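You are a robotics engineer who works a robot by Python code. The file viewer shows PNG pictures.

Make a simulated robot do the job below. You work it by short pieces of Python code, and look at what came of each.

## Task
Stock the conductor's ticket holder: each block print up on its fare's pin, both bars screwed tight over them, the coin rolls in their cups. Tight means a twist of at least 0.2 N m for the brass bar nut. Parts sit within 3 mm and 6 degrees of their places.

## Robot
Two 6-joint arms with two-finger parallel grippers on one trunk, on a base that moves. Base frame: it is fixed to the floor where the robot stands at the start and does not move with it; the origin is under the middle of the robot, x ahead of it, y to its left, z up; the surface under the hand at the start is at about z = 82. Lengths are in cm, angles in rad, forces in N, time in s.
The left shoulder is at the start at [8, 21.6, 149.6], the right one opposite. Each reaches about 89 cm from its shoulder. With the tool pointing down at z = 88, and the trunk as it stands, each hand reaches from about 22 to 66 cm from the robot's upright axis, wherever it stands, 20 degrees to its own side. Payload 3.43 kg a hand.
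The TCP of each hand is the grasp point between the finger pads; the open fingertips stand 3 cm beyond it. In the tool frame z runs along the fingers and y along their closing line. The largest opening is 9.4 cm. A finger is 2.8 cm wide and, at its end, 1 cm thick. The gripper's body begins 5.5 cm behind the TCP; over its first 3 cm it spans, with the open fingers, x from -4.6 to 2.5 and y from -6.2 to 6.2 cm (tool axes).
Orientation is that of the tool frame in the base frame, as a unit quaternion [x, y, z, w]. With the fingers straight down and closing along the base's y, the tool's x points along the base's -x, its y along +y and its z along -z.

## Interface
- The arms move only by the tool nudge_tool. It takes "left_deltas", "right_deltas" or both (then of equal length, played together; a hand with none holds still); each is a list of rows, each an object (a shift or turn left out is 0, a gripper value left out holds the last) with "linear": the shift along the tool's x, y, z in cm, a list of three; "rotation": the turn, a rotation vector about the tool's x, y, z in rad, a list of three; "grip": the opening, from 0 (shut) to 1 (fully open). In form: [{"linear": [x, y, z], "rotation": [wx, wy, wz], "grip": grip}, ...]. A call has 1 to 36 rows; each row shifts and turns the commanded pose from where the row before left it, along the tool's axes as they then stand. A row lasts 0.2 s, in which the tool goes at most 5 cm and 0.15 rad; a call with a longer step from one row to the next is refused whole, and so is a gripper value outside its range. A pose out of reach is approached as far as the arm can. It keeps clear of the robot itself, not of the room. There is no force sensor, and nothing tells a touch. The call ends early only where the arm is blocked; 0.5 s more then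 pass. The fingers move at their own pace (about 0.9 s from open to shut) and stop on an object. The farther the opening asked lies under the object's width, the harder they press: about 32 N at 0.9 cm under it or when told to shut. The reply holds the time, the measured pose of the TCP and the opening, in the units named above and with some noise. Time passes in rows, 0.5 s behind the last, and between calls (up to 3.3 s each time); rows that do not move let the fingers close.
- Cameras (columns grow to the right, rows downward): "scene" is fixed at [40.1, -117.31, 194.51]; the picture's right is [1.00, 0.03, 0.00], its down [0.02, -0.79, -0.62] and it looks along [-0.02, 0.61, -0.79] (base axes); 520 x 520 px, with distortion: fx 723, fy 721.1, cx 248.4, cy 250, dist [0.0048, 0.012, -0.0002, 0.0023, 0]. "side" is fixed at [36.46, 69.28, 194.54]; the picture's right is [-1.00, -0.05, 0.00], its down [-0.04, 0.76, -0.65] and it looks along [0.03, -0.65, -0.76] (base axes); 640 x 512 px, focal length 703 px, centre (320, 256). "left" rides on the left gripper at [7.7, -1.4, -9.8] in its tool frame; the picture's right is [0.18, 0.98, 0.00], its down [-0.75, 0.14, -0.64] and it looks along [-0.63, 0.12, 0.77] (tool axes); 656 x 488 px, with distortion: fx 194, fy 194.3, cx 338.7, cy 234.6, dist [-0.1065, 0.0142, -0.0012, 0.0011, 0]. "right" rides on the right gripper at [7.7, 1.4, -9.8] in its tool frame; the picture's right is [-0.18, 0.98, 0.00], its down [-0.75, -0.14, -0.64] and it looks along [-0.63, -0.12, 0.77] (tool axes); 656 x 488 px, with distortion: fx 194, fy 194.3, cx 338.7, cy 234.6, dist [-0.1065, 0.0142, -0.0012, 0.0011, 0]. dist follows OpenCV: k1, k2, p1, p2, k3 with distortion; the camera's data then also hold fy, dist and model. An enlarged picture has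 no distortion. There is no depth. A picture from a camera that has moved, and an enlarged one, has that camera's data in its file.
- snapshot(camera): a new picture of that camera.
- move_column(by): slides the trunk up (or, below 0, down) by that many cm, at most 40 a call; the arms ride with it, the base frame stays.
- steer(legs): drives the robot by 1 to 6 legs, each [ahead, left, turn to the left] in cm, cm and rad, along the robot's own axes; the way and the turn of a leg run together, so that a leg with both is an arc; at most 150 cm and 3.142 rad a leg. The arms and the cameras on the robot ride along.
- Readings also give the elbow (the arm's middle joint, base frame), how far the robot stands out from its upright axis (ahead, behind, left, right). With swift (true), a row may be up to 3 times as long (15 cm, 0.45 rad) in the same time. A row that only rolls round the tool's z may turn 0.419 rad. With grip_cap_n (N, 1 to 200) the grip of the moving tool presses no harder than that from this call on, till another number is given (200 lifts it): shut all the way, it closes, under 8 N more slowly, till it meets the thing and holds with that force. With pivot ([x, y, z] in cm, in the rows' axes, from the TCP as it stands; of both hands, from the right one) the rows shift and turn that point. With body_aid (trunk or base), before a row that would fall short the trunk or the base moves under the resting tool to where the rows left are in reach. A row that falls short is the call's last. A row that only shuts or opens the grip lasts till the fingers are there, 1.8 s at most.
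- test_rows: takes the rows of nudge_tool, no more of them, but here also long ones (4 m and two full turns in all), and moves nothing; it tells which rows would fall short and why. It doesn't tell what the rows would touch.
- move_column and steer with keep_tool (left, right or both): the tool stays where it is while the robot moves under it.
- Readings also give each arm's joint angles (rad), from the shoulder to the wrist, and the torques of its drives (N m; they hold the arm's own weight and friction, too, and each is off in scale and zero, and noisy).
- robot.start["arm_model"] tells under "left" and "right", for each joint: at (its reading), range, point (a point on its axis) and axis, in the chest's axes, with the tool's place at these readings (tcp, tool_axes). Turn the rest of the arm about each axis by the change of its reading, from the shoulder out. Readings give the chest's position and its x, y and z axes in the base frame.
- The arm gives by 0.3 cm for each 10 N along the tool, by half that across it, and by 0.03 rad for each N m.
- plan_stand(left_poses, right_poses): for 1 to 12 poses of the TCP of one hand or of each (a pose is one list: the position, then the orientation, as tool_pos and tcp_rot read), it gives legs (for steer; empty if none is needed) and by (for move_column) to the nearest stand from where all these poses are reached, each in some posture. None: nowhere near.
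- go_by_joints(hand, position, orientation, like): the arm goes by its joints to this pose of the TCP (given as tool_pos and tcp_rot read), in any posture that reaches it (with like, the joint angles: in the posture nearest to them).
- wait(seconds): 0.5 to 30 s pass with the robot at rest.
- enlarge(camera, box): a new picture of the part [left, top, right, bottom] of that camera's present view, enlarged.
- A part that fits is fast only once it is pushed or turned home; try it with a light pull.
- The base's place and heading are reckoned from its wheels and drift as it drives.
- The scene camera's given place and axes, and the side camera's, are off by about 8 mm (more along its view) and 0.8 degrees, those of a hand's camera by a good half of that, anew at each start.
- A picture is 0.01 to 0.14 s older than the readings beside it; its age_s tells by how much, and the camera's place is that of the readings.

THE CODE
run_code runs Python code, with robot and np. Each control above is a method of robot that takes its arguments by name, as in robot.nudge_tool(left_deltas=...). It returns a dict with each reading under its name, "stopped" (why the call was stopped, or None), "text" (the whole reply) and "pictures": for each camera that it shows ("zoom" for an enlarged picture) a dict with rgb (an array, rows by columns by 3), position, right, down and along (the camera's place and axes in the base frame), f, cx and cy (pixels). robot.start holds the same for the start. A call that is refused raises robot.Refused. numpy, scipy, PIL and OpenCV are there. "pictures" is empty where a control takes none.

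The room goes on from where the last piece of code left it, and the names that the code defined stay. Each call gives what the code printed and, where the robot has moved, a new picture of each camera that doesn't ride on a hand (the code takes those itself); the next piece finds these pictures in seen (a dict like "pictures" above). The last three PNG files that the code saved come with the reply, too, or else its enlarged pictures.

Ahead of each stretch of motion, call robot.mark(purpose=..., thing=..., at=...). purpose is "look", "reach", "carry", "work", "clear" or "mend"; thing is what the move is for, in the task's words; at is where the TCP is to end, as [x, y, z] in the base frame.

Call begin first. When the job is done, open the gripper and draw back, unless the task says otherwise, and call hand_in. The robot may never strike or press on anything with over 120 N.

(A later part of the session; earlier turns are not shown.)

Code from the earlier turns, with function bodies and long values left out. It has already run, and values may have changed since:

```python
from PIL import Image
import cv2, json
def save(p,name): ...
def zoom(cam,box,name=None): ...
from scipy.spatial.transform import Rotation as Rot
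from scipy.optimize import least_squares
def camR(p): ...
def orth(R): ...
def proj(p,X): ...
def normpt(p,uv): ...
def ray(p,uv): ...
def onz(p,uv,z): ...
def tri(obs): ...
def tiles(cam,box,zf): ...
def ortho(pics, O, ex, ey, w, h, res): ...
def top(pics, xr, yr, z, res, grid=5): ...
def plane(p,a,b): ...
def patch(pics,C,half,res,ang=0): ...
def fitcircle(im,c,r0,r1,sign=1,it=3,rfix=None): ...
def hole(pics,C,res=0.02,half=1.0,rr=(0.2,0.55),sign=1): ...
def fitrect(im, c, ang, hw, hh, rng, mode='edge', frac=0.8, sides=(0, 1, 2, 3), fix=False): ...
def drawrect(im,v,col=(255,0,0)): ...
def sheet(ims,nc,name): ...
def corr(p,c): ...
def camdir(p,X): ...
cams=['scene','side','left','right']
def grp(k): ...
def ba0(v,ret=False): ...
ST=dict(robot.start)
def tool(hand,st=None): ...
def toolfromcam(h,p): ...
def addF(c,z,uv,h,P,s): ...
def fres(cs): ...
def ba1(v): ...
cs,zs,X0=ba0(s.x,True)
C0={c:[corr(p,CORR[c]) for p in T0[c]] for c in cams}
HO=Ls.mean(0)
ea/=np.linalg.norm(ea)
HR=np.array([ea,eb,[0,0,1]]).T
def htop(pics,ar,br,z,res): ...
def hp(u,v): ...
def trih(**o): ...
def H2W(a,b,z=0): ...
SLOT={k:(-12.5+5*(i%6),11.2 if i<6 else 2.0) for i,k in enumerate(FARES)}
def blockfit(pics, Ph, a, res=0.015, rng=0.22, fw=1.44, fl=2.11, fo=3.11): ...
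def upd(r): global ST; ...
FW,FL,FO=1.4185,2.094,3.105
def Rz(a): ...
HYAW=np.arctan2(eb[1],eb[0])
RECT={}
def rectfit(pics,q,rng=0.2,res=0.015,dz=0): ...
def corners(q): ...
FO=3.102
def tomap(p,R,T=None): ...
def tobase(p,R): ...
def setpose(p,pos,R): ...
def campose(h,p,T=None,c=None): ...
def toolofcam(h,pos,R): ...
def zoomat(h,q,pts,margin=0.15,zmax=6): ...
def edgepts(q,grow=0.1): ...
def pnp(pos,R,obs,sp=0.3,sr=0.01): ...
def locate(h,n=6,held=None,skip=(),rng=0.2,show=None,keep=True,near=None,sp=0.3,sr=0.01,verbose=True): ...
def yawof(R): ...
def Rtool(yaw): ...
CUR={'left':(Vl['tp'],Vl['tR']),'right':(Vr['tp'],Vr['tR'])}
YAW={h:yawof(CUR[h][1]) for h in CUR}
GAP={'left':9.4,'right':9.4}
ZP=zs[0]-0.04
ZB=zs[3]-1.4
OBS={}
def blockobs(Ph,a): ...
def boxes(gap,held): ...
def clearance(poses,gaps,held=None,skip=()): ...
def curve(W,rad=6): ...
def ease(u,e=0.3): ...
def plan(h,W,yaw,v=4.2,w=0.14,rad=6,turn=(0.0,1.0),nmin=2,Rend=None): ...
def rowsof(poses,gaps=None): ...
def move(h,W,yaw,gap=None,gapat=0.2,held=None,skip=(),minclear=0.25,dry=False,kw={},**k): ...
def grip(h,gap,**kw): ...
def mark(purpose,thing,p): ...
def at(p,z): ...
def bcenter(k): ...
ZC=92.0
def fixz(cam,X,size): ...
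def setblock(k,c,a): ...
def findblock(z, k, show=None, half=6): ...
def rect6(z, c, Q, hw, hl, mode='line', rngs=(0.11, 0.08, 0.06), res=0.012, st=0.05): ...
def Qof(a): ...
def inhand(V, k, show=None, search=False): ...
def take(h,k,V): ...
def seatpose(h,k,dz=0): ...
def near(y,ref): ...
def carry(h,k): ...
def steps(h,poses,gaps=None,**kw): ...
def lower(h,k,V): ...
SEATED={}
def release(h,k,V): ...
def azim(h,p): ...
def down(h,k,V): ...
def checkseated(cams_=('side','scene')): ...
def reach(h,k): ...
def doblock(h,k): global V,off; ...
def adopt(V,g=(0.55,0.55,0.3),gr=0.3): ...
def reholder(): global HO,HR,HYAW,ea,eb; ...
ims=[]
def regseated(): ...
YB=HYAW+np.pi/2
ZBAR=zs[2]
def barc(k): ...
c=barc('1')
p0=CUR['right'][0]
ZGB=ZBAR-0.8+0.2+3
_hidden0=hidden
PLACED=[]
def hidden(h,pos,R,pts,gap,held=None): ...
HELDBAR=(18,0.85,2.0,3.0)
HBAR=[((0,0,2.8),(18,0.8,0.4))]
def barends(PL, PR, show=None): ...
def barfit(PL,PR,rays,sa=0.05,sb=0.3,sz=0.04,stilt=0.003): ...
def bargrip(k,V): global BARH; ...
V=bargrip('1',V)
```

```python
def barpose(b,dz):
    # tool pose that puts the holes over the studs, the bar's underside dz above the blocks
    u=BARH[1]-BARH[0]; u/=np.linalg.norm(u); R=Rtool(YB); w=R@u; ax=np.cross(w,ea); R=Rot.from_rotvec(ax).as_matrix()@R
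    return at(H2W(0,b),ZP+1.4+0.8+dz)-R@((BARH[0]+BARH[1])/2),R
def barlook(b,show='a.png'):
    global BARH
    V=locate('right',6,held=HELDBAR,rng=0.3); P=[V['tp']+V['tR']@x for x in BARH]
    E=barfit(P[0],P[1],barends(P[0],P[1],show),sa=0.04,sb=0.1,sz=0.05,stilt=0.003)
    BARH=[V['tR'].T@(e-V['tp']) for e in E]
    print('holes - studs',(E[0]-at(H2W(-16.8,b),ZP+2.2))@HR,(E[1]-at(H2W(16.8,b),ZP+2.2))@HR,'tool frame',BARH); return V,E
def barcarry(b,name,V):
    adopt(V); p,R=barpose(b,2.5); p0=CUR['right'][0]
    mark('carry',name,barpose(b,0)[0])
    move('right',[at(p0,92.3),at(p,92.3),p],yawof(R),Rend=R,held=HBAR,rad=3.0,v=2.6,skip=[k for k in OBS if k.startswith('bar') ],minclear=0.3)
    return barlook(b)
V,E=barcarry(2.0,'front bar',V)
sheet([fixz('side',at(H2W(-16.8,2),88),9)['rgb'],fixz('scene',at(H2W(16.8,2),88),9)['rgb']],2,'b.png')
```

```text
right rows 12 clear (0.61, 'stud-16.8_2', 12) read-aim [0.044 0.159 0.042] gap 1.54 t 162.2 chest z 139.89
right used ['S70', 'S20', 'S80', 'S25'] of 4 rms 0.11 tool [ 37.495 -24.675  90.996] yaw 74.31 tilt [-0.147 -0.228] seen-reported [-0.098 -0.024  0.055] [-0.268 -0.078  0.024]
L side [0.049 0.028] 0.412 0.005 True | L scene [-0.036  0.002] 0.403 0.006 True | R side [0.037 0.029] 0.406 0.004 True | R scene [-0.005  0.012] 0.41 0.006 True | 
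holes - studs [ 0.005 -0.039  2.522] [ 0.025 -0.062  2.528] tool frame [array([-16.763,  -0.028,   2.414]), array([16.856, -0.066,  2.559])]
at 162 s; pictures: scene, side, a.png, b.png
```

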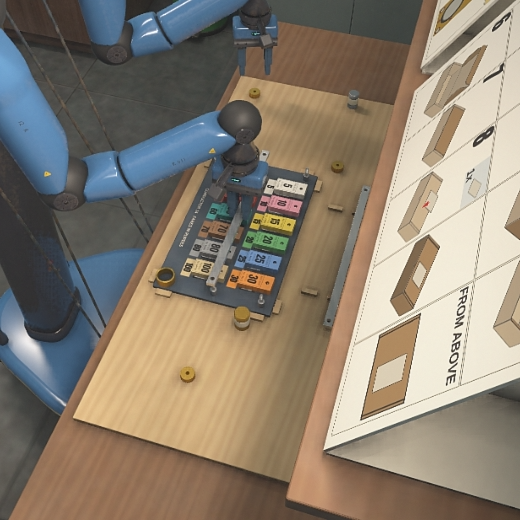

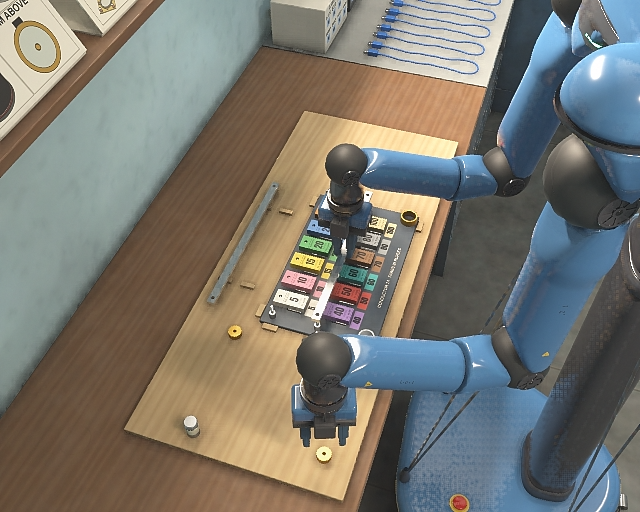

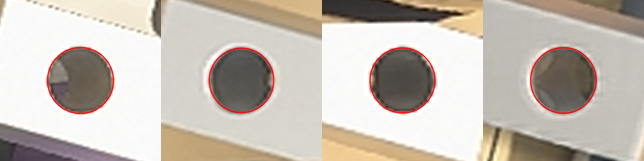

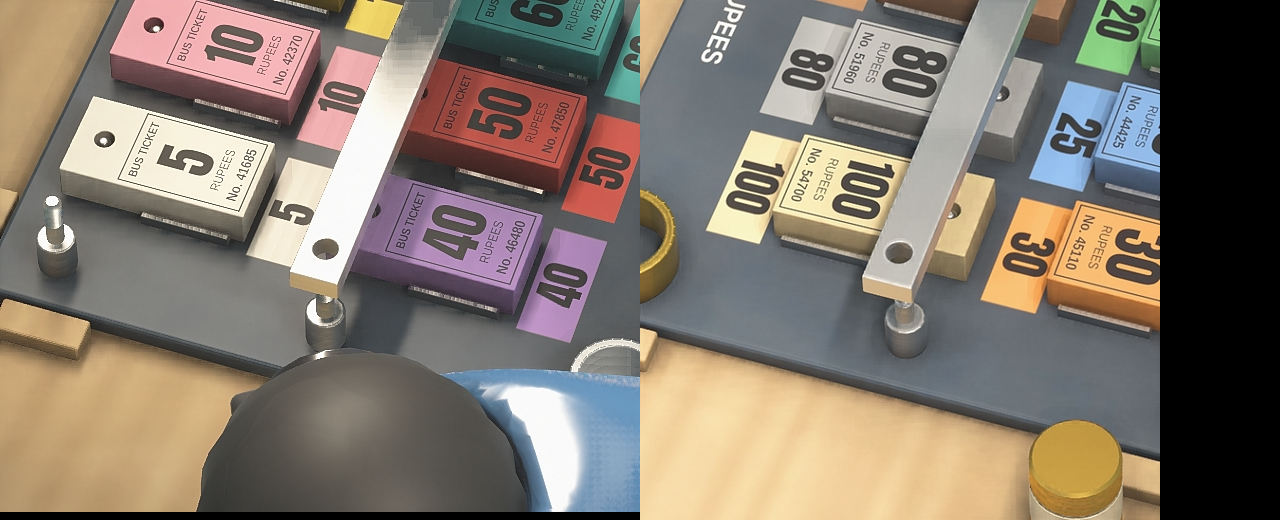

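```python
def barlower(b,V):
    adopt(V)
    steps('right',[barpose(b,d) for d in(2.3,2.05,1.8,1.5,1.0,0.45,0.03)])
    V=locate('right',6,held=HELDBAR,rng=0.3); P=[V['tp']+V['tR']@x for x in BARH]
    print('holes - studs',(P[0]-at(H2W(-16.8,b),ZP+2.2))@HR,(P[1]-at(H2W(16.8,b),ZP+2.2))@HR,ST['right_joint torques'])
    sheet([fixz(c,at(H2W(a,b),86),8)['rgb'] for a in(-16.8,16.8) for c in('side','scene')],2,'b.png'); return V
print(ST['right_joint torques']); V=barlower(2.0,V)
```

```text
[-0.2, 10.95, 0.67, 8.24, -0.09, 0.03, -0.01]
right used ['S20', 'S80', 'L25', 'S25'] of 4 rms 0.28 tool [ 37.531 -24.673  88.519] yaw 74.32 tilt [-0.099 -0.131] seen-reported [-0.028  0.09   0.021] [-0.14   0.061 -0.02 ]
holes - studs [-0.012 -0.008  0.075] [ 0.008 -0.024  0.02 ] [-0.42, 10.15, 0.97, 7.64, -0.07, 0.09, 0.01]
at 164 s; pictures: scene, side, b.png
```

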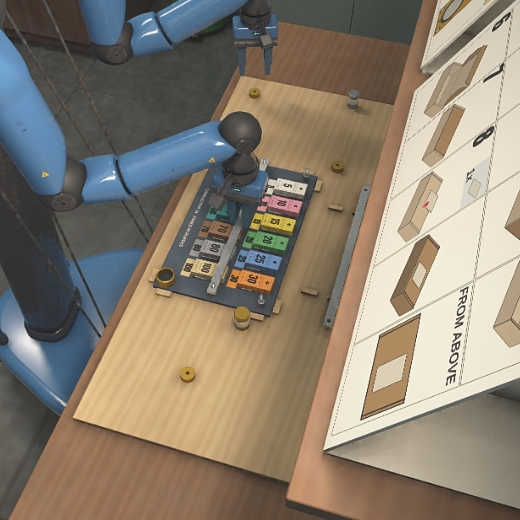

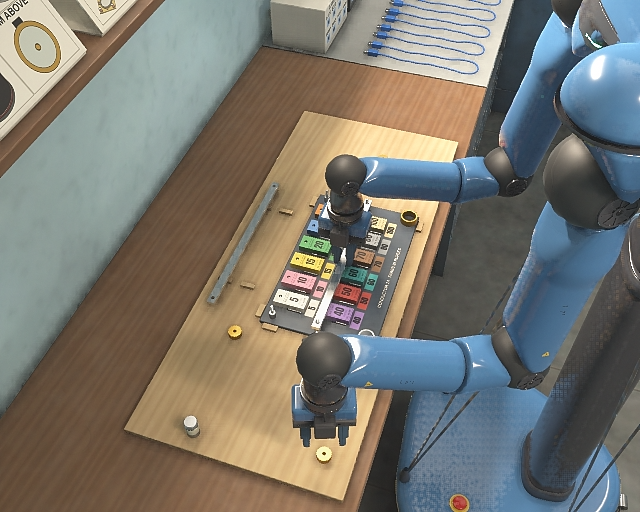

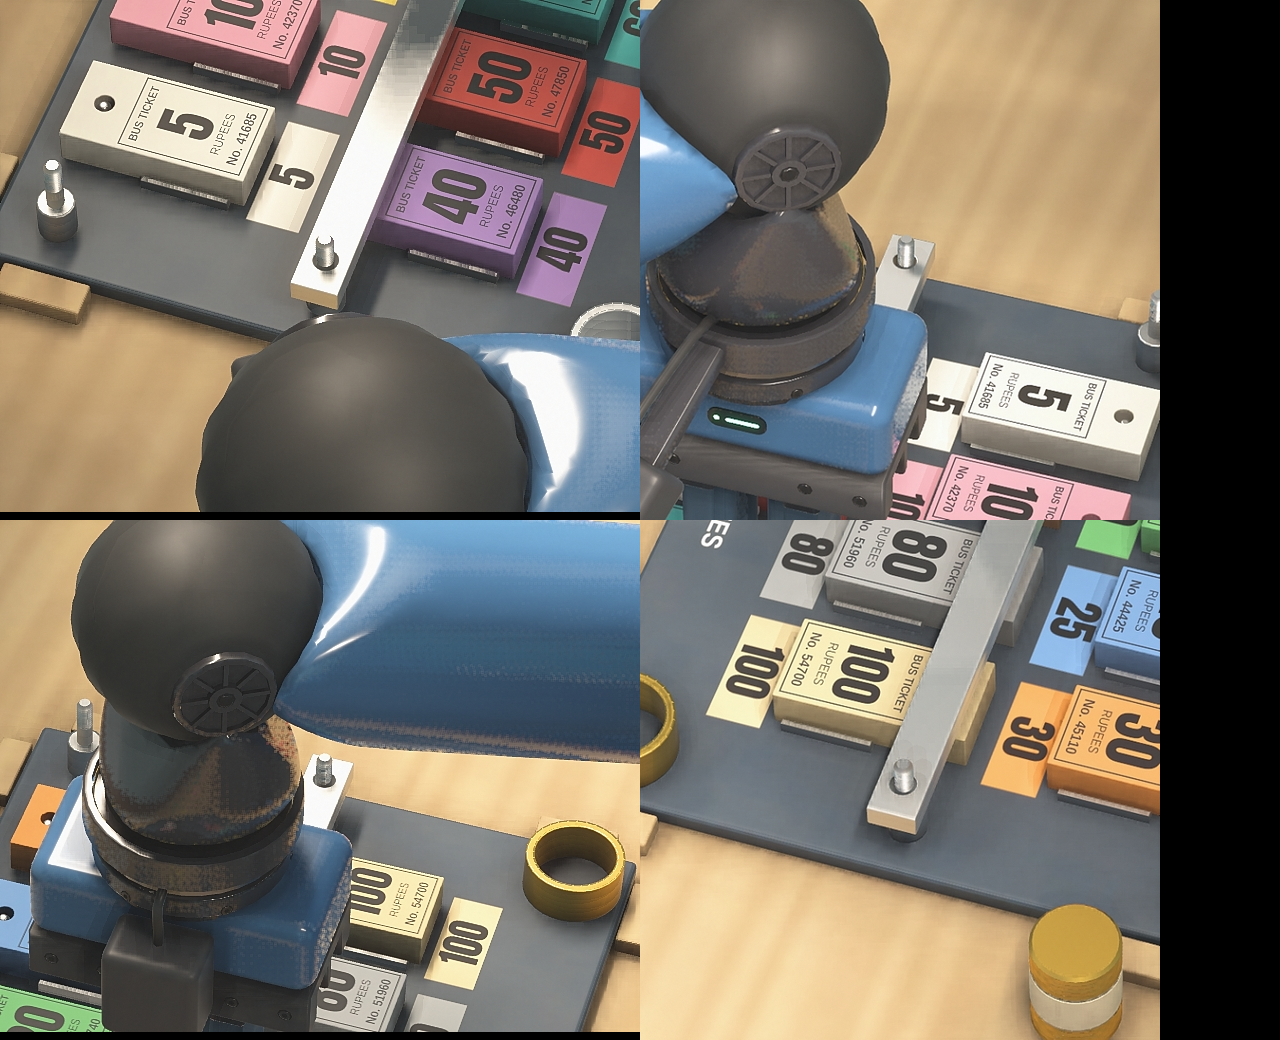

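```python
def barrelease(b,name,V):
    adopt(V); mark('clear',name,at(V['tp'],ZC-1)); grip('right',3.2)
    OBS['laid%g'%b]=[(*H2W(a,b)[:2],0.85,ZP+2.2) for a in np.linspace(-17.3,17.3,40)]; PLACED.append(((0,b,1.8),(18,0.8,0.4)))
barrelease(2.0,'front bar',V)
c=barc('2'); p0=CUR['right'][0]; ZGB-=0.05
mark('reach','back bar',at(c,ZGB))
move('right',[at(p0,91.2),at(c,91.2),at(c,ZGB+2.2)],YB,rad=2.5,minclear=0.15)
V=locate('right',7,rng=0.3); print((V['tp']-at(c,ZGB+2.2))@HR)
ch=[np.linalg.norm(hole([fixz(cam,X0['h'+k],6)],X0['h'+k])[0]-X0['h'+k]) for cam,k in(('side','b2L'),('scene','b2R'))]; print(ch); assert max(ch)<0.1
V=bargrip('2',V)
assert abs(ST['right_finger_gap']-1.54)<0.12
V,E=barcarry(11.2,'back bar',V)
```

```text
gap 3.21
right rows 9 clear (0.46, 'S60', 1) read-aim [-0.021  0.139  0.214] gap 3.21 t 166.9 chest z 139.89
right used ['S15', 'S20'] of 2 rms 0.06 tool [ 58.68  -30.55   89.253] yaw 74.35 tilt [-0.229 -0.176] seen-reported [ 0.059 -0.147 -0.007] [-0.097  0.044 -0.035]
[-0.119 -0.019  0.117]
[np.float64(0.006816946087287886), np.float64(0.004522988123715737)]
gap 1.54 None [-0.95, 22.59, 1.36, 7.97, 0.04, 0.04, 0.04]
right used ['S20'] of 2 rms 0.21 tool [ 58.808 -30.73   86.877] yaw 74.14 tilt [0.786 1.557] seen-reported [ 0.058 -0.114  0.102] [ 1.228 -0.548 -0.191]
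L side [-0.043  0.066] 0.406 0.01 True | L scene [0.243 0.092] 0.421 0.042 False | R side [-0.038  0.07 ] 0.41 0.009 True | R scene [0.02  0.077] 0.35 0.011 False | 
holes in the tool frame [array([-16.793,   0.18 ,   2.795]), array([16.811,  0.016,  1.786])]
rows 10 clearance (-0.07, 'stud16.8_11.2', 10) every row is in reach
Traceback (most recent call last):
  File "code44", line 13, in <module>
    V,E=barcarry(11.2,'back bar',V)
        ~~~~~~~~^^^^^^^^^^^^^^^^^^^
  File "code42", line 15, in barcarry
    move('right',[at(p0,92.3),at(p,92.3),p],yawof(R),Rend=R,held=HBAR,rad=3.0,v=2.6,skip=[k for k in OBS if k.startswith('bar') ],minclear=0.3)
    ~~~~^^^^^^^^^^^^^^^^^^^^^^^^^^^^^^^^^^^^^^^^^^^^^^^^^^^^^^^^^^^^^^^^^^^^^^^^^^^^^^^^^^^^^^^^^^^^^^^^^^^^^^^^^^^^^^^^^^^^^^^^^^^^^^^^^^^^^^^
  File "code19", line 72, in move
    if not dry: raise RuntimeError('too close')
                ^^^^^^^^^^^^^^^^^^^^^^^^^^^^^^^
RuntimeError: too close
at 169 s; pictures: scene, side, a.png
```

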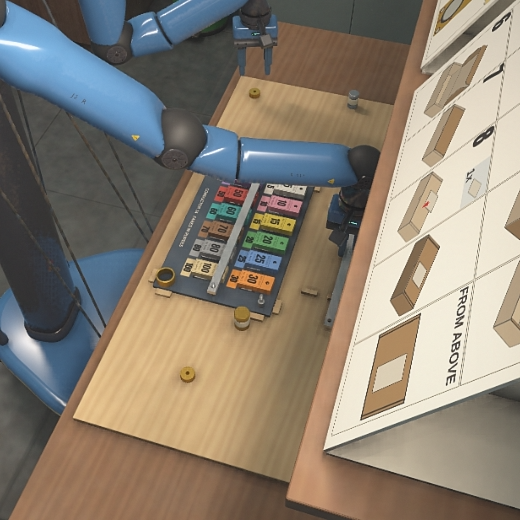

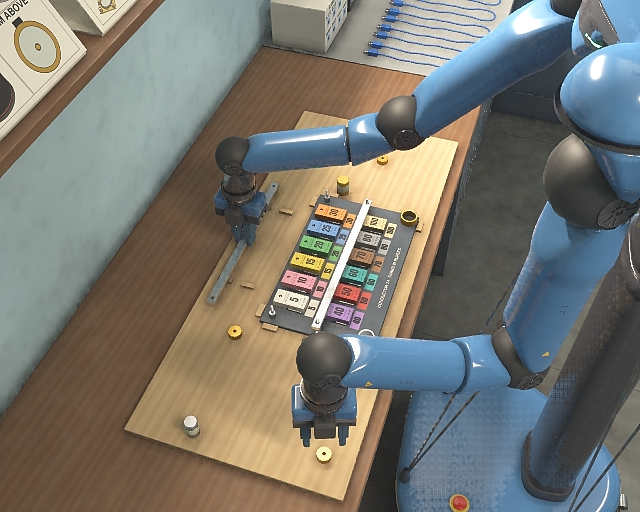

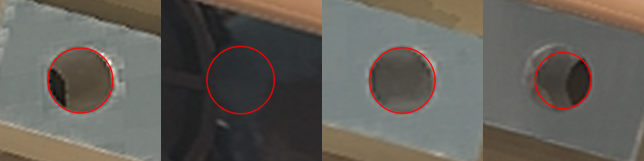

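```python
CUR['right']=(at(barc('2'),ZGB),Rtool(YB)); YAW['right']=YB
V=locate('right',6,held=HELDBAR,sp=0.1,sr=0.0007,keep=False)
PL,PR=X0['hb2L'],X0['hb2R']; E=barfit(PL,PR,barends(PL,PR),sa=0.1,sz=0.02,stilt=0.001)
BARH=[V['tR'].T@(e-V['tp']) for e in E]; print(BARH)
assert abs(BARH[0][2]-BARH[1][2])<0.25
V,E=barcarry(11.2,'back bar',V)
```

```text
right used ['S20'] of 2 rms 1.17 tool [ 58.822 -30.635  86.756] yaw 74.32 tilt [0.249 0.335] seen-reported [ 0.073 -0.019 -0.019] [ 0.005 -0.013 -0.007]
L side [-0.042  0.067] 0.406 0.01 True | L scene [0.02  0.018] 0.47 0.026 False | R side [-0.04   0.067] 0.408 0.009 True | R scene [0.016 0.071] 0.353 0.015 False | 
[array([-16.759,   0.104,   2.286]), array([16.86 ,  0.054,  2.053])]
rows 10 clearance (0.2, 'stud16.8_11.2', 10) every row is in reach
Traceback (most recent call last):
  File "code45", line 7, in <module>
    V,E=barcarry(11.2,'back bar',V)
        ~~~~~~~~^^^^^^^^^^^^^^^^^^^
  File "code42", line 15, in barcarry
    move('right',[at(p0,92.3),at(p,92.3),p],yawof(R),Rend=R,held=HBAR,rad=3.0,v=2.6,skip=[k for k in OBS if k.startswith('bar') ],minclear=0.3)
    ~~~~^^^^^^^^^^^^^^^^^^^^^^^^^^^^^^^^^^^^^^^^^^^^^^^^^^^^^^^^^^^^^^^^^^^^^^^^^^^^^^^^^^^^^^^^^^^^^^^^^^^^^^^^^^^^^^^^^^^^^^^^^^^^^^^^^^^^^^^
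  File "code19", line 72, in move
    if not dry: raise RuntimeError('too close')
                ^^^^^^^^^^^^^^^^^^^^^^^^^^^^^^^
RuntimeError: too close
at 169 s; pictures: scene, side, 689_zoom.png, 690_zoom.png, 691_zoom.png
```

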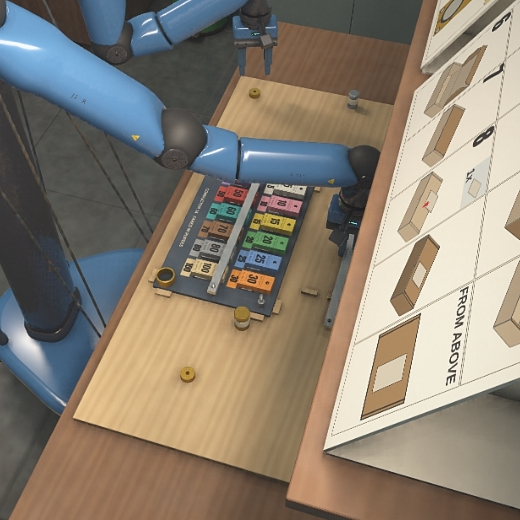

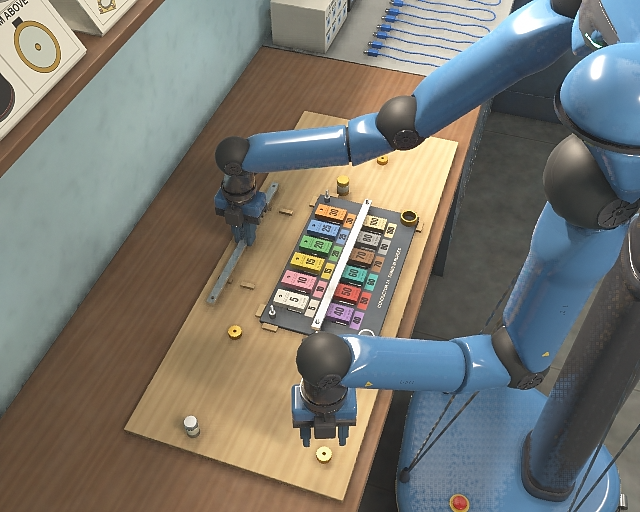

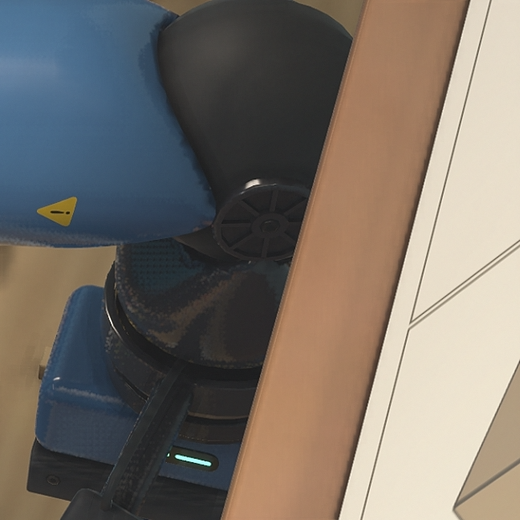

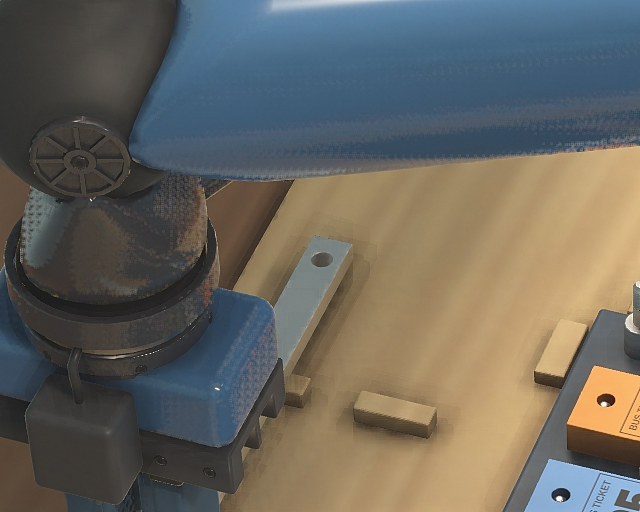

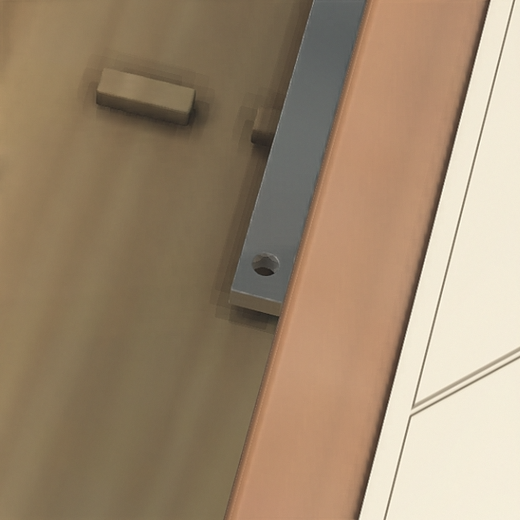

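```python
BARH=[np.array([-16.77,0.0,2.33]),np.array([16.85,-0.04,2.17])]; HBAR=[((0,0,2.6),(18,0.8,0.4))]
V,E=barcarry(11.2,'back bar',V)
sheet([fixz('side',at(H2W(-16.8,11.2),88),9)['rgb'],fixz('scene',at(H2W(16.8,11.2),88),9)['rgb']],2,'b.png')
```

```text
right rows 10 clear (0.52, 'stud16.8_11.2', 10) read-aim [-0.062  0.041 -0.105] gap 1.53 t 171.0 chest z 139.89
right used ['S20', 'S25'] of 2 rms 0.05 tool [ 46.319 -27.191  90.581] yaw 74.38 tilt [0.053 0.227] seen-reported [-0.095 -0.111  0.158] [-0.063  0.072  0.029]
L side [-0.134 -0.014] 0.416 0.005 True | L scene [-0.045  0.12 ] 0.318 0.019 False | R side [-0.155 -0.032] 0.415 0.005 True | R scene [-0.037  0.009] 0.409 0.005 True | 
holes - studs [-0.051 -0.099  2.263] [-0.031 -0.095  2.289] tool frame [array([-16.85 ,  -0.011,   2.402]), array([16.77 , -0.034,  2.239])]
at 171 s; pictures: scene, side, a.png, b.png
```

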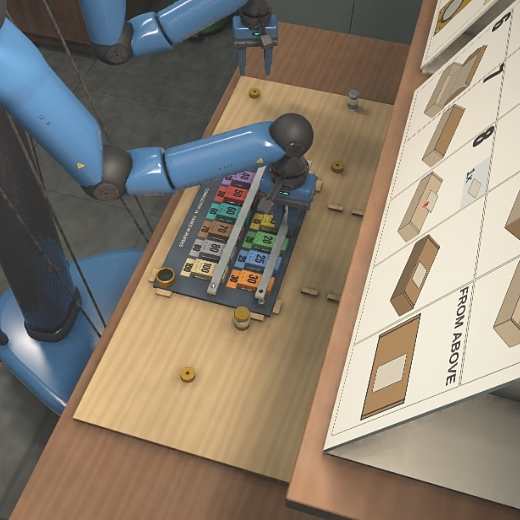

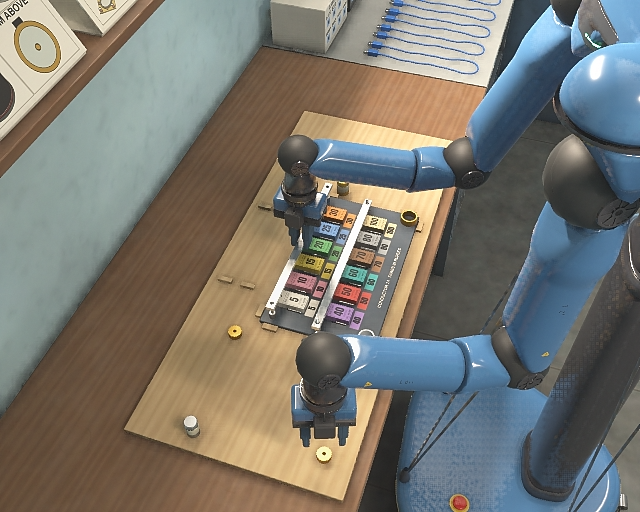

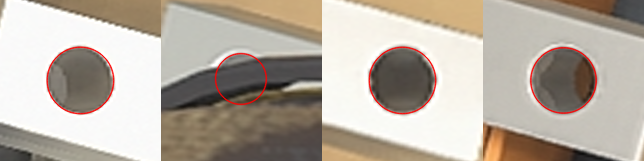

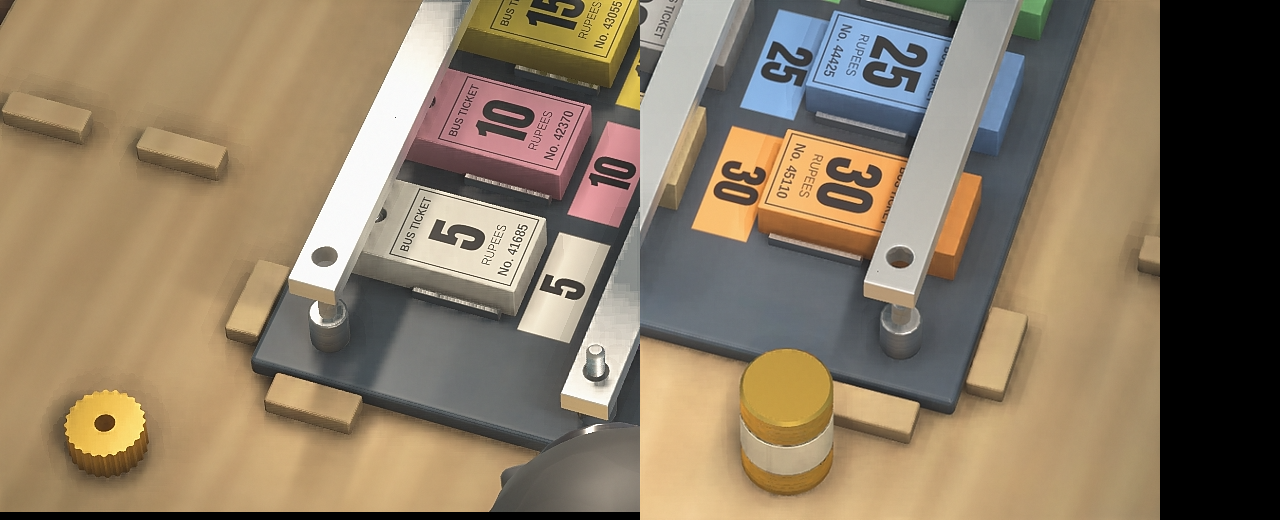

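```python
adopt(V,g=(0.65,0.65,0.6),gr=0.2)
V=barlower(11.2,V)
```

```text
right used ['S25'] of 1 rms 0.02 tool [ 46.446 -27.301  88.416] yaw 74.34 tilt [0.169 0.177] seen-reported [ 0.017 -0.182  0.111] [-0.108  0.003 -0.037]
holes - studs [0.022 0.07  0.093] [0.042 0.051 0.129] [-0.5, 14.98, 1.01, 8.08, -0.06, 0.15, 0.0]
at 173 s; pictures: scene, side, b.png
```

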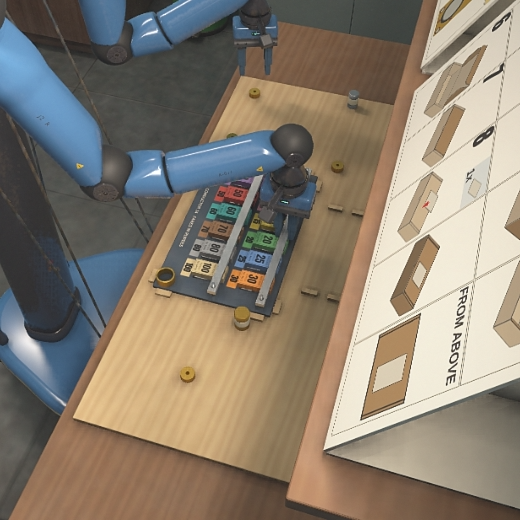

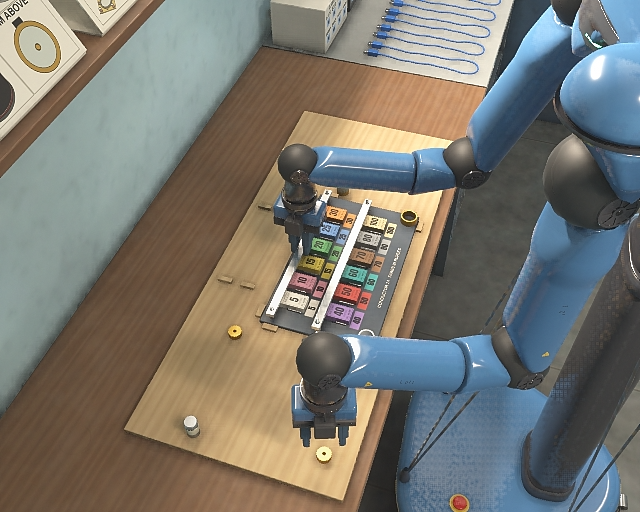

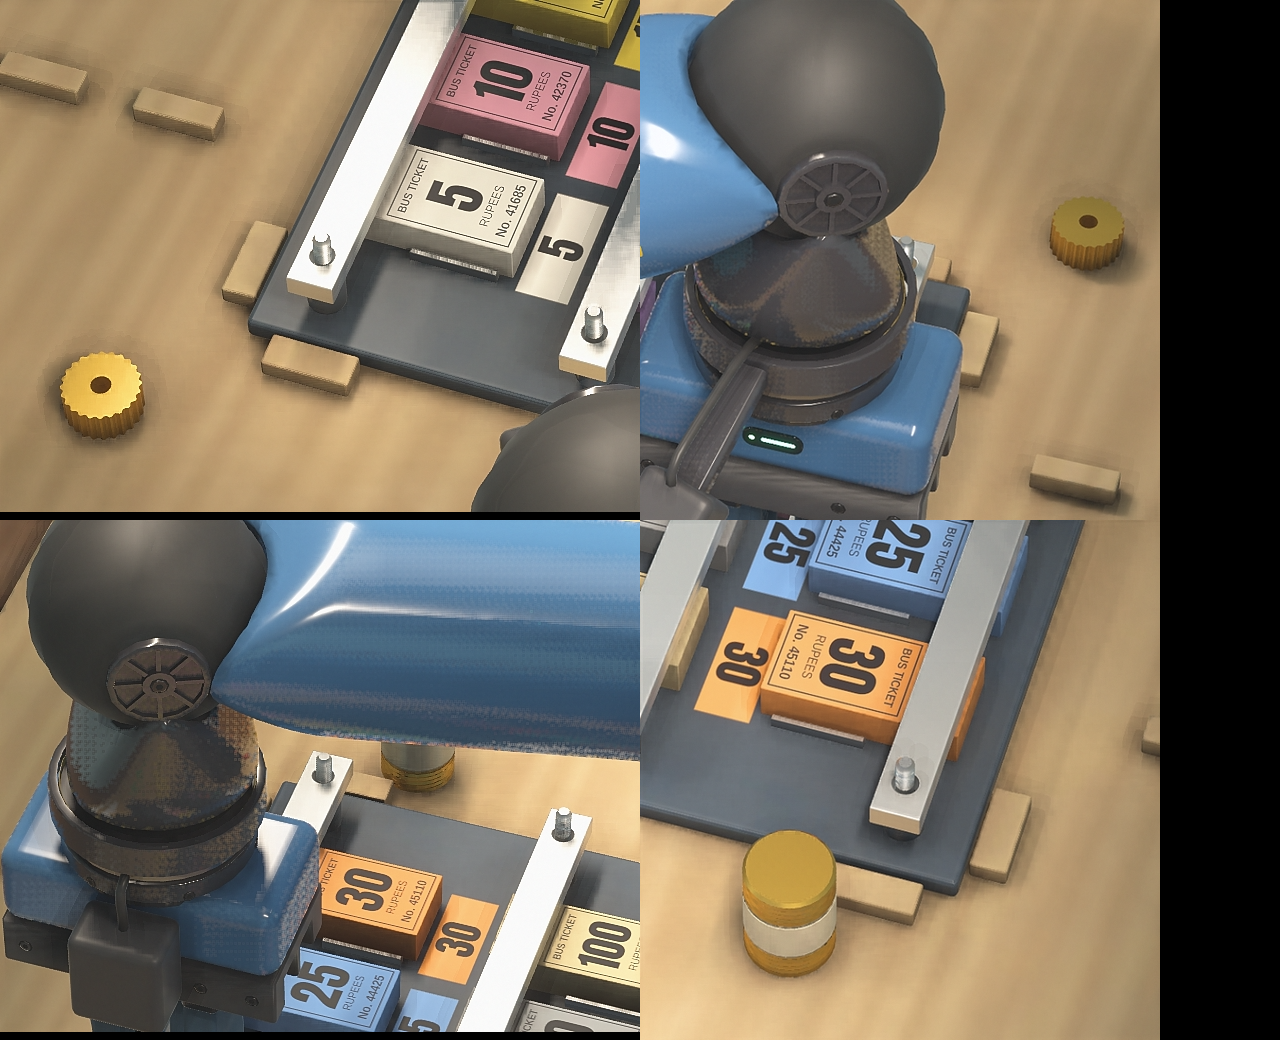

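```python
def rays2(obs,z=None,sz=0.02):
    A=np.zeros((3,3)); b=np.zeros(3)
    for p,X,sg in obs:
        d=(X-p)/np.linalg.norm(X-p); M=(np.eye(3)-np.outer(d,d))/sg**2; A+=M; b+=M@p
    if z is not None: A[2,2]+=1/sz**2; b[2]+=z/sz**2
    return np.linalg.solve(A,b)
def nutray(z,P,wide=0.75):
    X,R_,e,im=hole([z],P,res=0.0125,half=1.5,rr=(0.12,wide)); X,R_,e,im=hole([z],X,res=0.0125,half=1.5,rr=(0.24,0.44))
    return X,abs(R_-0.335)<0.022 and e<0.008,R_,e,im
NUT={k:X0['hn'+k].copy() for k in 'ABCD'}
def checknuts(ks):
    for k in ks:
        for cam in('side','scene'):
            X,ok,R_,e,im=nutray(fixz(cam,NUT[k],6),NUT[k]); print(k,cam,(X-NUT[k])[:2].round(2),ok,end=' | ')
    print()
# the rolls' tops, from the first pictures
def rolltop(P,r,cl):
    for it in range(3):
        o=[]
        for c in cl:
            im,back=patch(C0[c],P,2.4,0.015,0); n=im.shape[0]//2
            cc,R_,e=fitcircle(im,(n,n),(r-(.3 if it==0 else .12))/.015,(r+(.3 if it==0 else .12))/.015,0,rfix=r/.015); o.append((C0[c][0]['position'],back(cc),0.02))
        P=rays2(o)
    return P
ims=[]
for nm,P,r in[('G',np.array([38.1,-46.9,86.5]),1.35),('S',np.array([62.2,13.0,86.8]),1.1)]:
    for c in(['side','scene','right'] if nm=='G' else ['side','scene']):
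        im=patch(C0[c],P,2.4,0.015,0)[0]; cv2.circle(im,(160,160),int(r/.015),(255,0,0),1); ims.append(im)
sheet(ims,5,'a.png')
barrelease(11.2,'back bar',V)
checknuts('D')
c=NUT['D']; p0=CUR['right'][0]; ZGN=ZB+3.3
mark('reach','brass bar nut',at(c,ZGN))
move('right',[at(p0,ZC),at(c,ZC),at(c,ZGN+2.2)],np.radians(118),gap=4.2,gapat=0.4,rad=2.8,turn=(0.16,0.96),minclear=0.15)
reholder(); regseated(); checknuts('ABC')
V=locate('right',6,rng=0.3); save(V['p'],'r.png'); print(V['tp']-at(c,ZGN+2.2))
```

```text
gap 3.22
D side [-0.01 -0.02] False | D scene [-0. -0.] True | 
right rows 14 clear (0.23, 'S20', 1) read-aim [-0.119 -0.173  0.273] gap 4.27 t 176.8 chest z 139.89
holder 18 shift [-0.002 -0.001  0.   ] -0.012 rms 0.0047
10 2 [-0.03  0.09] -0.15 cams differ 0.019 | 15 2 [0.07 0.09] 0.11 cams differ 0.02 | 20 2 [ 0.07 -0.  ] 0.07 cams differ 0.0 | 60 1 [0.01 0.07] -0.1 cams differ 0.0 | 100 1 [0.02 0.04] 0.63 cams differ 0.0 | 30 2 [ 0.03 -0.06] 0.09 cams differ 0.003 | 25 2 [ 0.01 -0.05] 0.21 cams differ 0.009 | 80 1 [0.08 0.05] -0.06 cams differ 0.0 | 70 2 [ 0.   -0.03] 0.03 cams differ 0.008 | 50 2 [ 0.04 -0.03] 0.07 cams differ 0.012 | 40 2 [-0.07 -0.07] -0.1 cams differ 0.001 | 5 2 [-0.09 -0.07] 0.2 cams differ 0.003 | 
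A side [-0.  0.] True | A scene [-0.  0.] True | B side [-0.  0.] True | B scene [ 0.01 -0.01] True | C side [-0.01 -0.05] False | C scene [ 0.01 -0.01] True | 
right used [] of 0 rms -1 tool [ 29.458 -58.088  88.647] yaw 117.93 tilt [-0.058  0.039] seen-reported [0. 0. 0.] [0. 0. 0.]
[-0.055 -0.105  0.161]
at 177 s; pictures: scene, side, a.png, r.png
```

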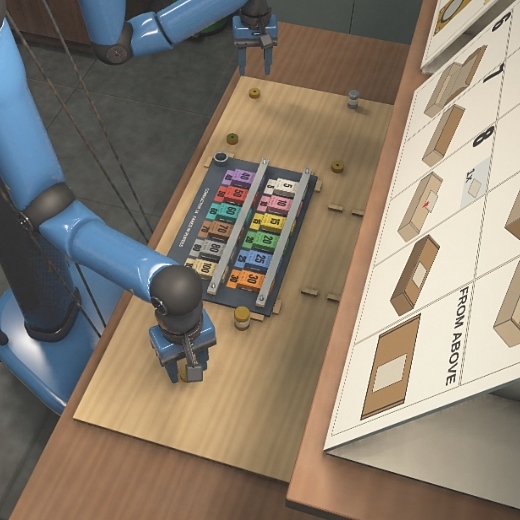

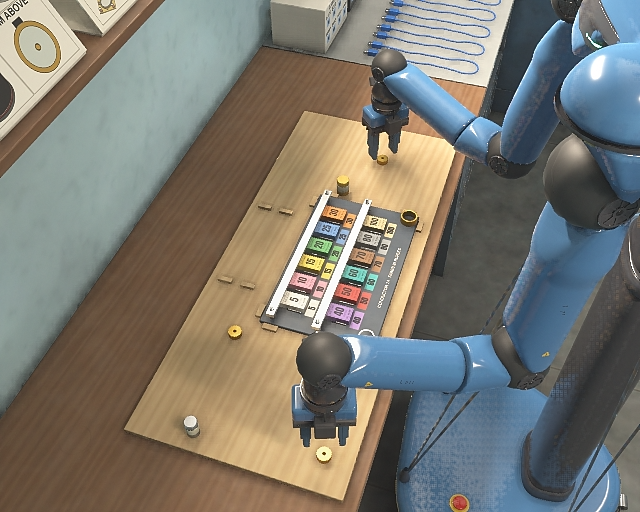

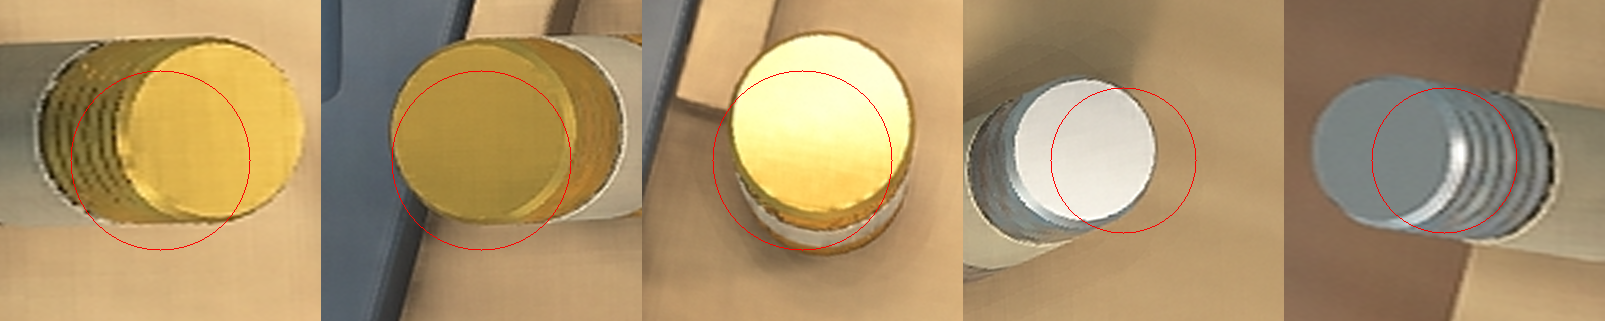

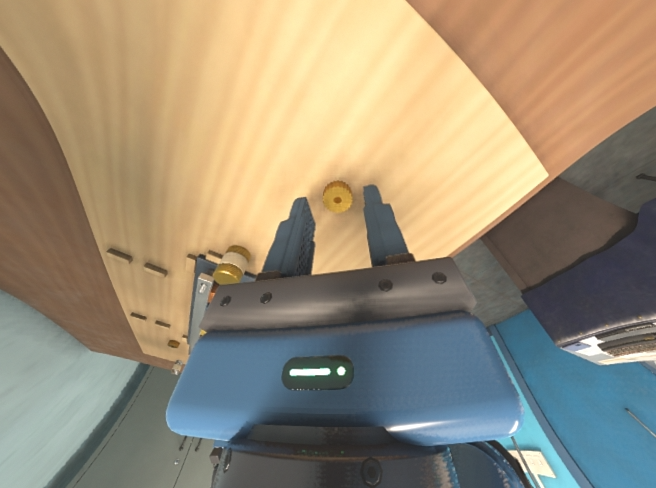

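```python
def pp(P,u,v): return P+np.array([-(v-160)*.015,-(u-160)*.015,0])
P=np.array([38.1,-46.9,86.5]); RG=rays2([(C0[c][0]['position'],pp(P,*uv),.02) for c,uv in[('side',(213,128)),('scene',(160,130)),('right',(181,122))]])
P=np.array([62.2,13.0,86.8]); RS=rays2([(C0[c][0]['position'],pp(P,*uv),.02) for c,uv in[('side',(121,149)),('scene',(98,148))]])
RG=rolltop(RG,1.3,['side','scene','right']); RS=rolltop(RS,1.05,['side','scene']); print(RG,(RG-HO)@HR,RS)
OBS['rollG']=[(*RG[:2],1.38,RG[2]+.05)]; OBS['rollS']=[(*RS[:2],1.15,RS[2]+.05)]
def nutlook(h,k,show='a.png'):
    # the hand's pose from prints where there are any, and from the nut itself
    V=locate(h,4,rng=0.3,sp=0.08,sr=0.002,keep=False); P=NUT[k]
    z=setpose(zoomat(h,setpose(V['p'],V['pos'],V['R']),P+np.array([[-2,-2,0],[2,2,0],[2,-2,0],[-2,2,0]])),V['pos'],V['R'])
    X,ok,R_,e,im=nutray(z,P); Image.fromarray(im).save(show); print('nut seen at',X-P,ok,round(R_,3),round(e,4))
    if not ok or np.linalg.norm(X-P)>0.4: raise RuntimeError('nut not there')
    obs=V['obs']+[(P,camdir(z,X),0.005)]; pos0,R0=campose(h,V['p']); pos0=pos0+[0,0,0.5*(CUR[h][0][2]-V['tp0'][2])]
    pos,R,e=pnp(pos0,R0,obs,0.07,0.0015); V['pos'],V['R']=pos,R; V['tp'],V['tR']=toolofcam(h,pos,R)
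    print('nut in the tool frame',V['tR'].T@(P-V['tp']),'tool-aim',V['tp']-CUR[h][0]); return V
YC={'left':-0.022,'right':-0.04}
def nutgrip(h,k,V):
    adopt(V,g=(0.65,0.65,0.3)); R=Rtool(YAW[h]); c=NUT[k]-R@[0,YC[h],0]
    poses=[(at(c,ZGN+z),R) for z in(1.7,0.9,0.25,0)]
    r=upd(robot.nudge_tool(**{h+'_deltas':rowsof([CUR[h]]+poses)+[{'grip':1.5/9.4}]})); CUR[h]=poses[-1]; GAP[h]=1.5
    print('gap',ST[h+'_finger_gap'],r['stopped']); OBS.pop('n'+k)
    V=locate(h,4,sp=0.08,sr=0.002,keep=False,verbose=False); P=V['tp']+V['tR']@[0,YC[h],ZGN-NUT[k][2]]
    z=setpose(zoomat(h,setpose(V['p'],V['pos'],V['R']),P+np.array([[-2,-2,0],[2,2,0],[2,-2,0],[-2,2,0]])),V['pos'],V['R'])
    X,ok,R_,e,im=nutray(z,P); save(z,'b.png'); print('in hand',V['tR'].T@(X-V['tp']),ok,round(R_,3),'tool z',V['tp'][2]-ZGN)
    NH[h]=V['tR'].T@(X-V['tp']); return V
NH={}
V=nutlook('right','D'); V=nutgrip('right','D',V)
```

```text
[ 38.544 -47.192  87.006] [21.364  8.972  3.181] [62.307 13.688 87.007]
right used [] of 0 rms -1 tool [ 29.458 -58.088  88.647] yaw 117.93 tilt [-0.058  0.039] seen-reported [0. 0. 0.] [0. 0. 0.]
nut seen at [-0.077  0.125  0.   ] True 0.341 0.0017
nut in the tool frame [-0.142 -0.076  4.325] tool-aim [ 0.002 -0.162  0.043]
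gap 2.4 None
in hand [ 0.099 -0.012  2.082] True 0.334 tool z 0.06389642381419947
at 179 s; pictures: scene, side, a.png, b.png
```

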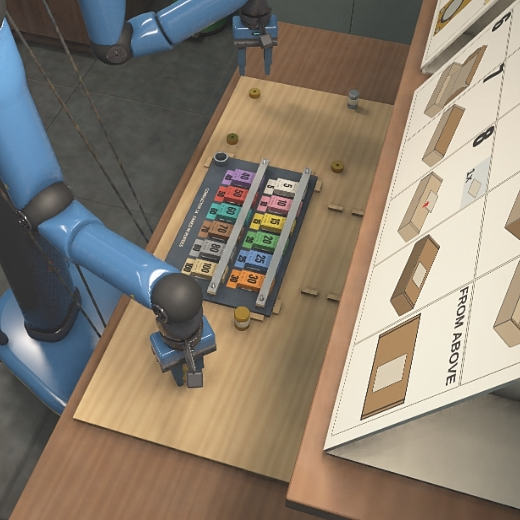

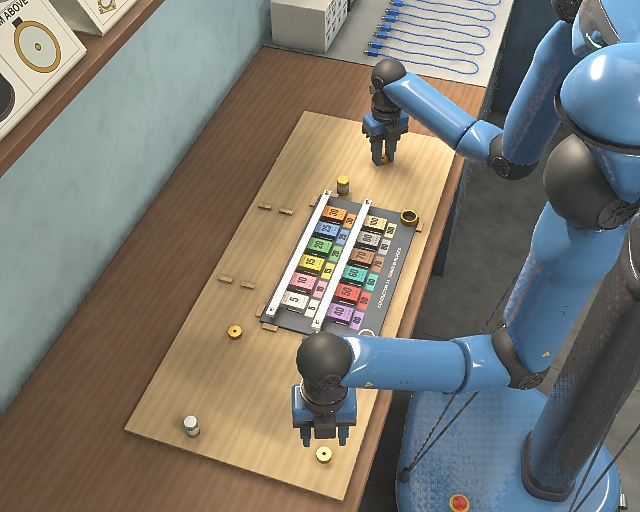

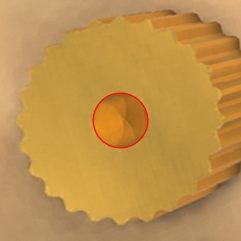

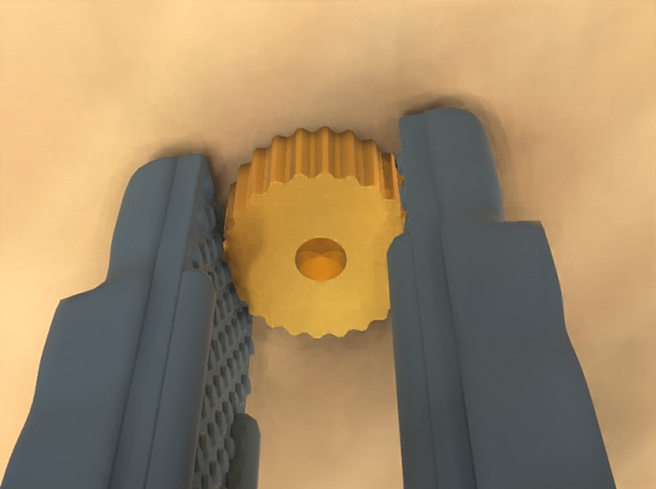

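```python
ZT=ZP+3.35
def nutpose(h,S,dz,yaw):
    # the nut's underside dz above the stud's tip
    R=Rtool(yaw); return at(H2W(*S),ZT+1.2+dz)-R@NH[h],R
HELDN=(1.4,1.4,2.0,3.4); HN=[((0,0,2.7),(1.3,1.3,0.6))]
def nutmeasure(h,S,show='a.png',setz=True):
    V=locate(h,6,held=HELDN,rng=0.3,sp=0.1,sr=0.003); P=V['tp']+V['tR']@NH[h]
    z=setpose(zoomat(h,setpose(V['p'],V['pos'],V['R']),P+np.array([[-2,-2,0],[2,2,0],[2,-2,0],[-2,2,0]])),V['pos'],V['R']); save(z,'b.png')
    o=[]; ims=[]
    for nm,zz,sg in[('hand',z,0.012 if len(V['used'])>=2 else 0.06),('side',fixz('side',P,6),0.015),('scene',fixz('scene',P,6),0.015)]:
        X,ok,R_,e,im=nutray(zz,P); ok=ok and np.linalg.norm(X-P)<0.35; ims.append(im); print(nm,((X-at(H2W(*S),P[2]))@HR)[:2],ok,round(R_,3),round(e,4),end=' | ')
        if ok: o.append((zz['position'],X,sg))
    sheet(ims,3,show); X=rays2(o,P[2],0.06) if o else P
    off=(X-at(H2W(*S),ZT+1.2))@HR; print('\nnut - stud',off,'in tool',V['tR'].T@(X-V['tp']),'torques',ST[h+'_joint torques'])
    if len(V['used'])>=2: NH[h]=V['tR'].T@(X-V['tp'])
    else: V['tp']=X-V['tR']@NH[h]
    return V,off
def nutcarry(h,S,rel=163):
    yaw=azim(h,H2W(*S))+np.radians(rel); p,R=nutpose(h,S,0.5,yaw); p0=CUR[h][0]
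    mark('carry','brass bar nut',nutpose(h,S,-0.2,yaw)[0])
    move(h,[at(p0,ZC+.5),at(p,ZC+.5),p],yaw,held=HN,rad=3.5,turn=(0.05,0.92),minclear=0.3)
    return nutmeasure(h,S)
S=(16.8,11.2); V,off=nutcarry('right',S); print(ST['right_joint angles'])
```

```text
right rows 9 clear (0.48, 'stud16.8_11.2', 9) read-aim [0.03  0.119 0.193] gap 2.4 t 181.2 chest z 139.89
right used [] of 0 rms -1 tool [ 41.691 -43.262  90.976] yaw 149.71 tilt [-0.22  0.04] seen-reported [0. 0. 0.] [0. 0. 0.]
hand [-0.055 -0.171] True 0.335 0.0016 | side [-0.156 -0.063] False 0.383 0.0191 | scene [-0.08   0.008] False 0.362 0.0191 | 
nut - stud [-0.055 -0.171  0.559] in tool [ 0.091 -0.011  2.082] torques [-0.85, 13.13, 1.21, 7.79, -0.15, 0.12, 0.06]
[0.047, 0.188, 0.0, 1.705, 0.0, -1.895, -2.838]
at 181 s; pictures: scene, side, b.png, a.png
```

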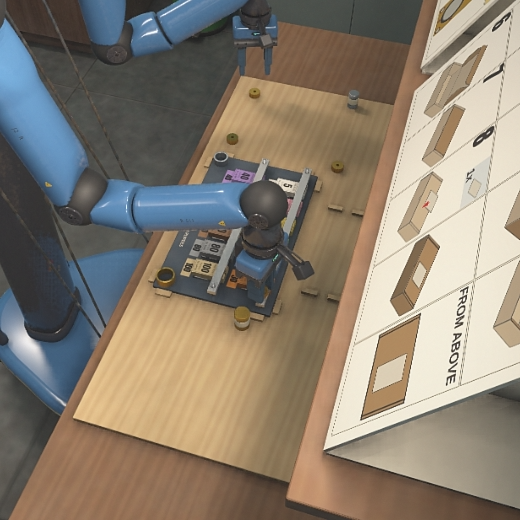

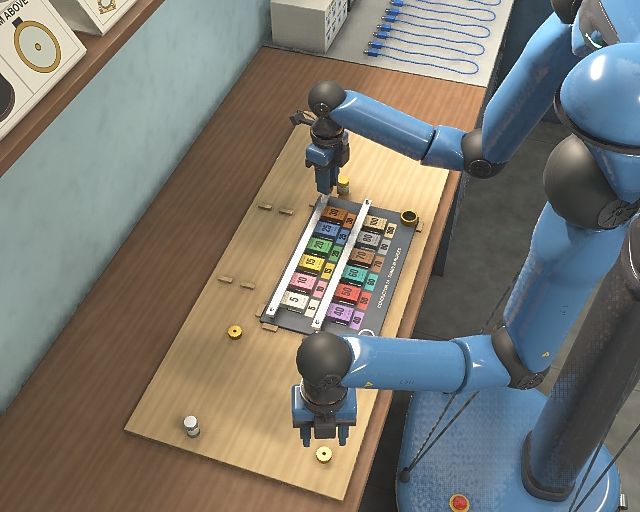

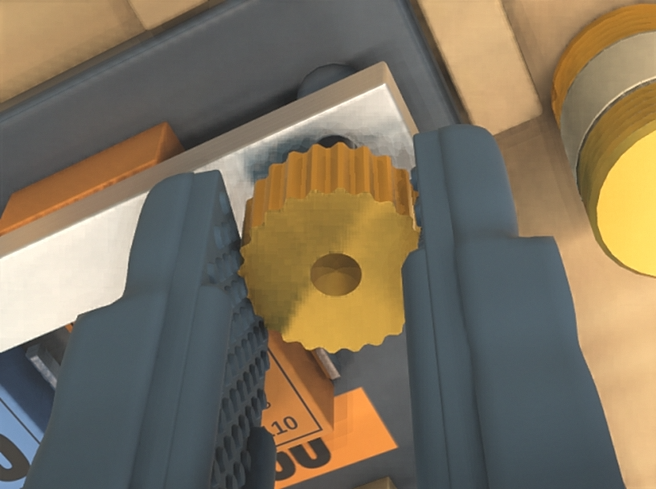

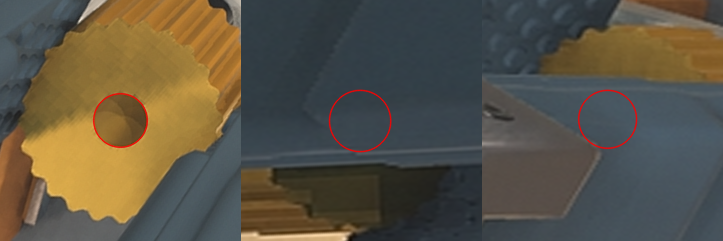

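```python
save(V['p'],'r.png'); zoom('right',[130,130,330,290],'a.png'); zoom('right',[340,100,580,290],'b.png')
```

```text
at 181 s; pictures: r.png, a.png, b.png
```

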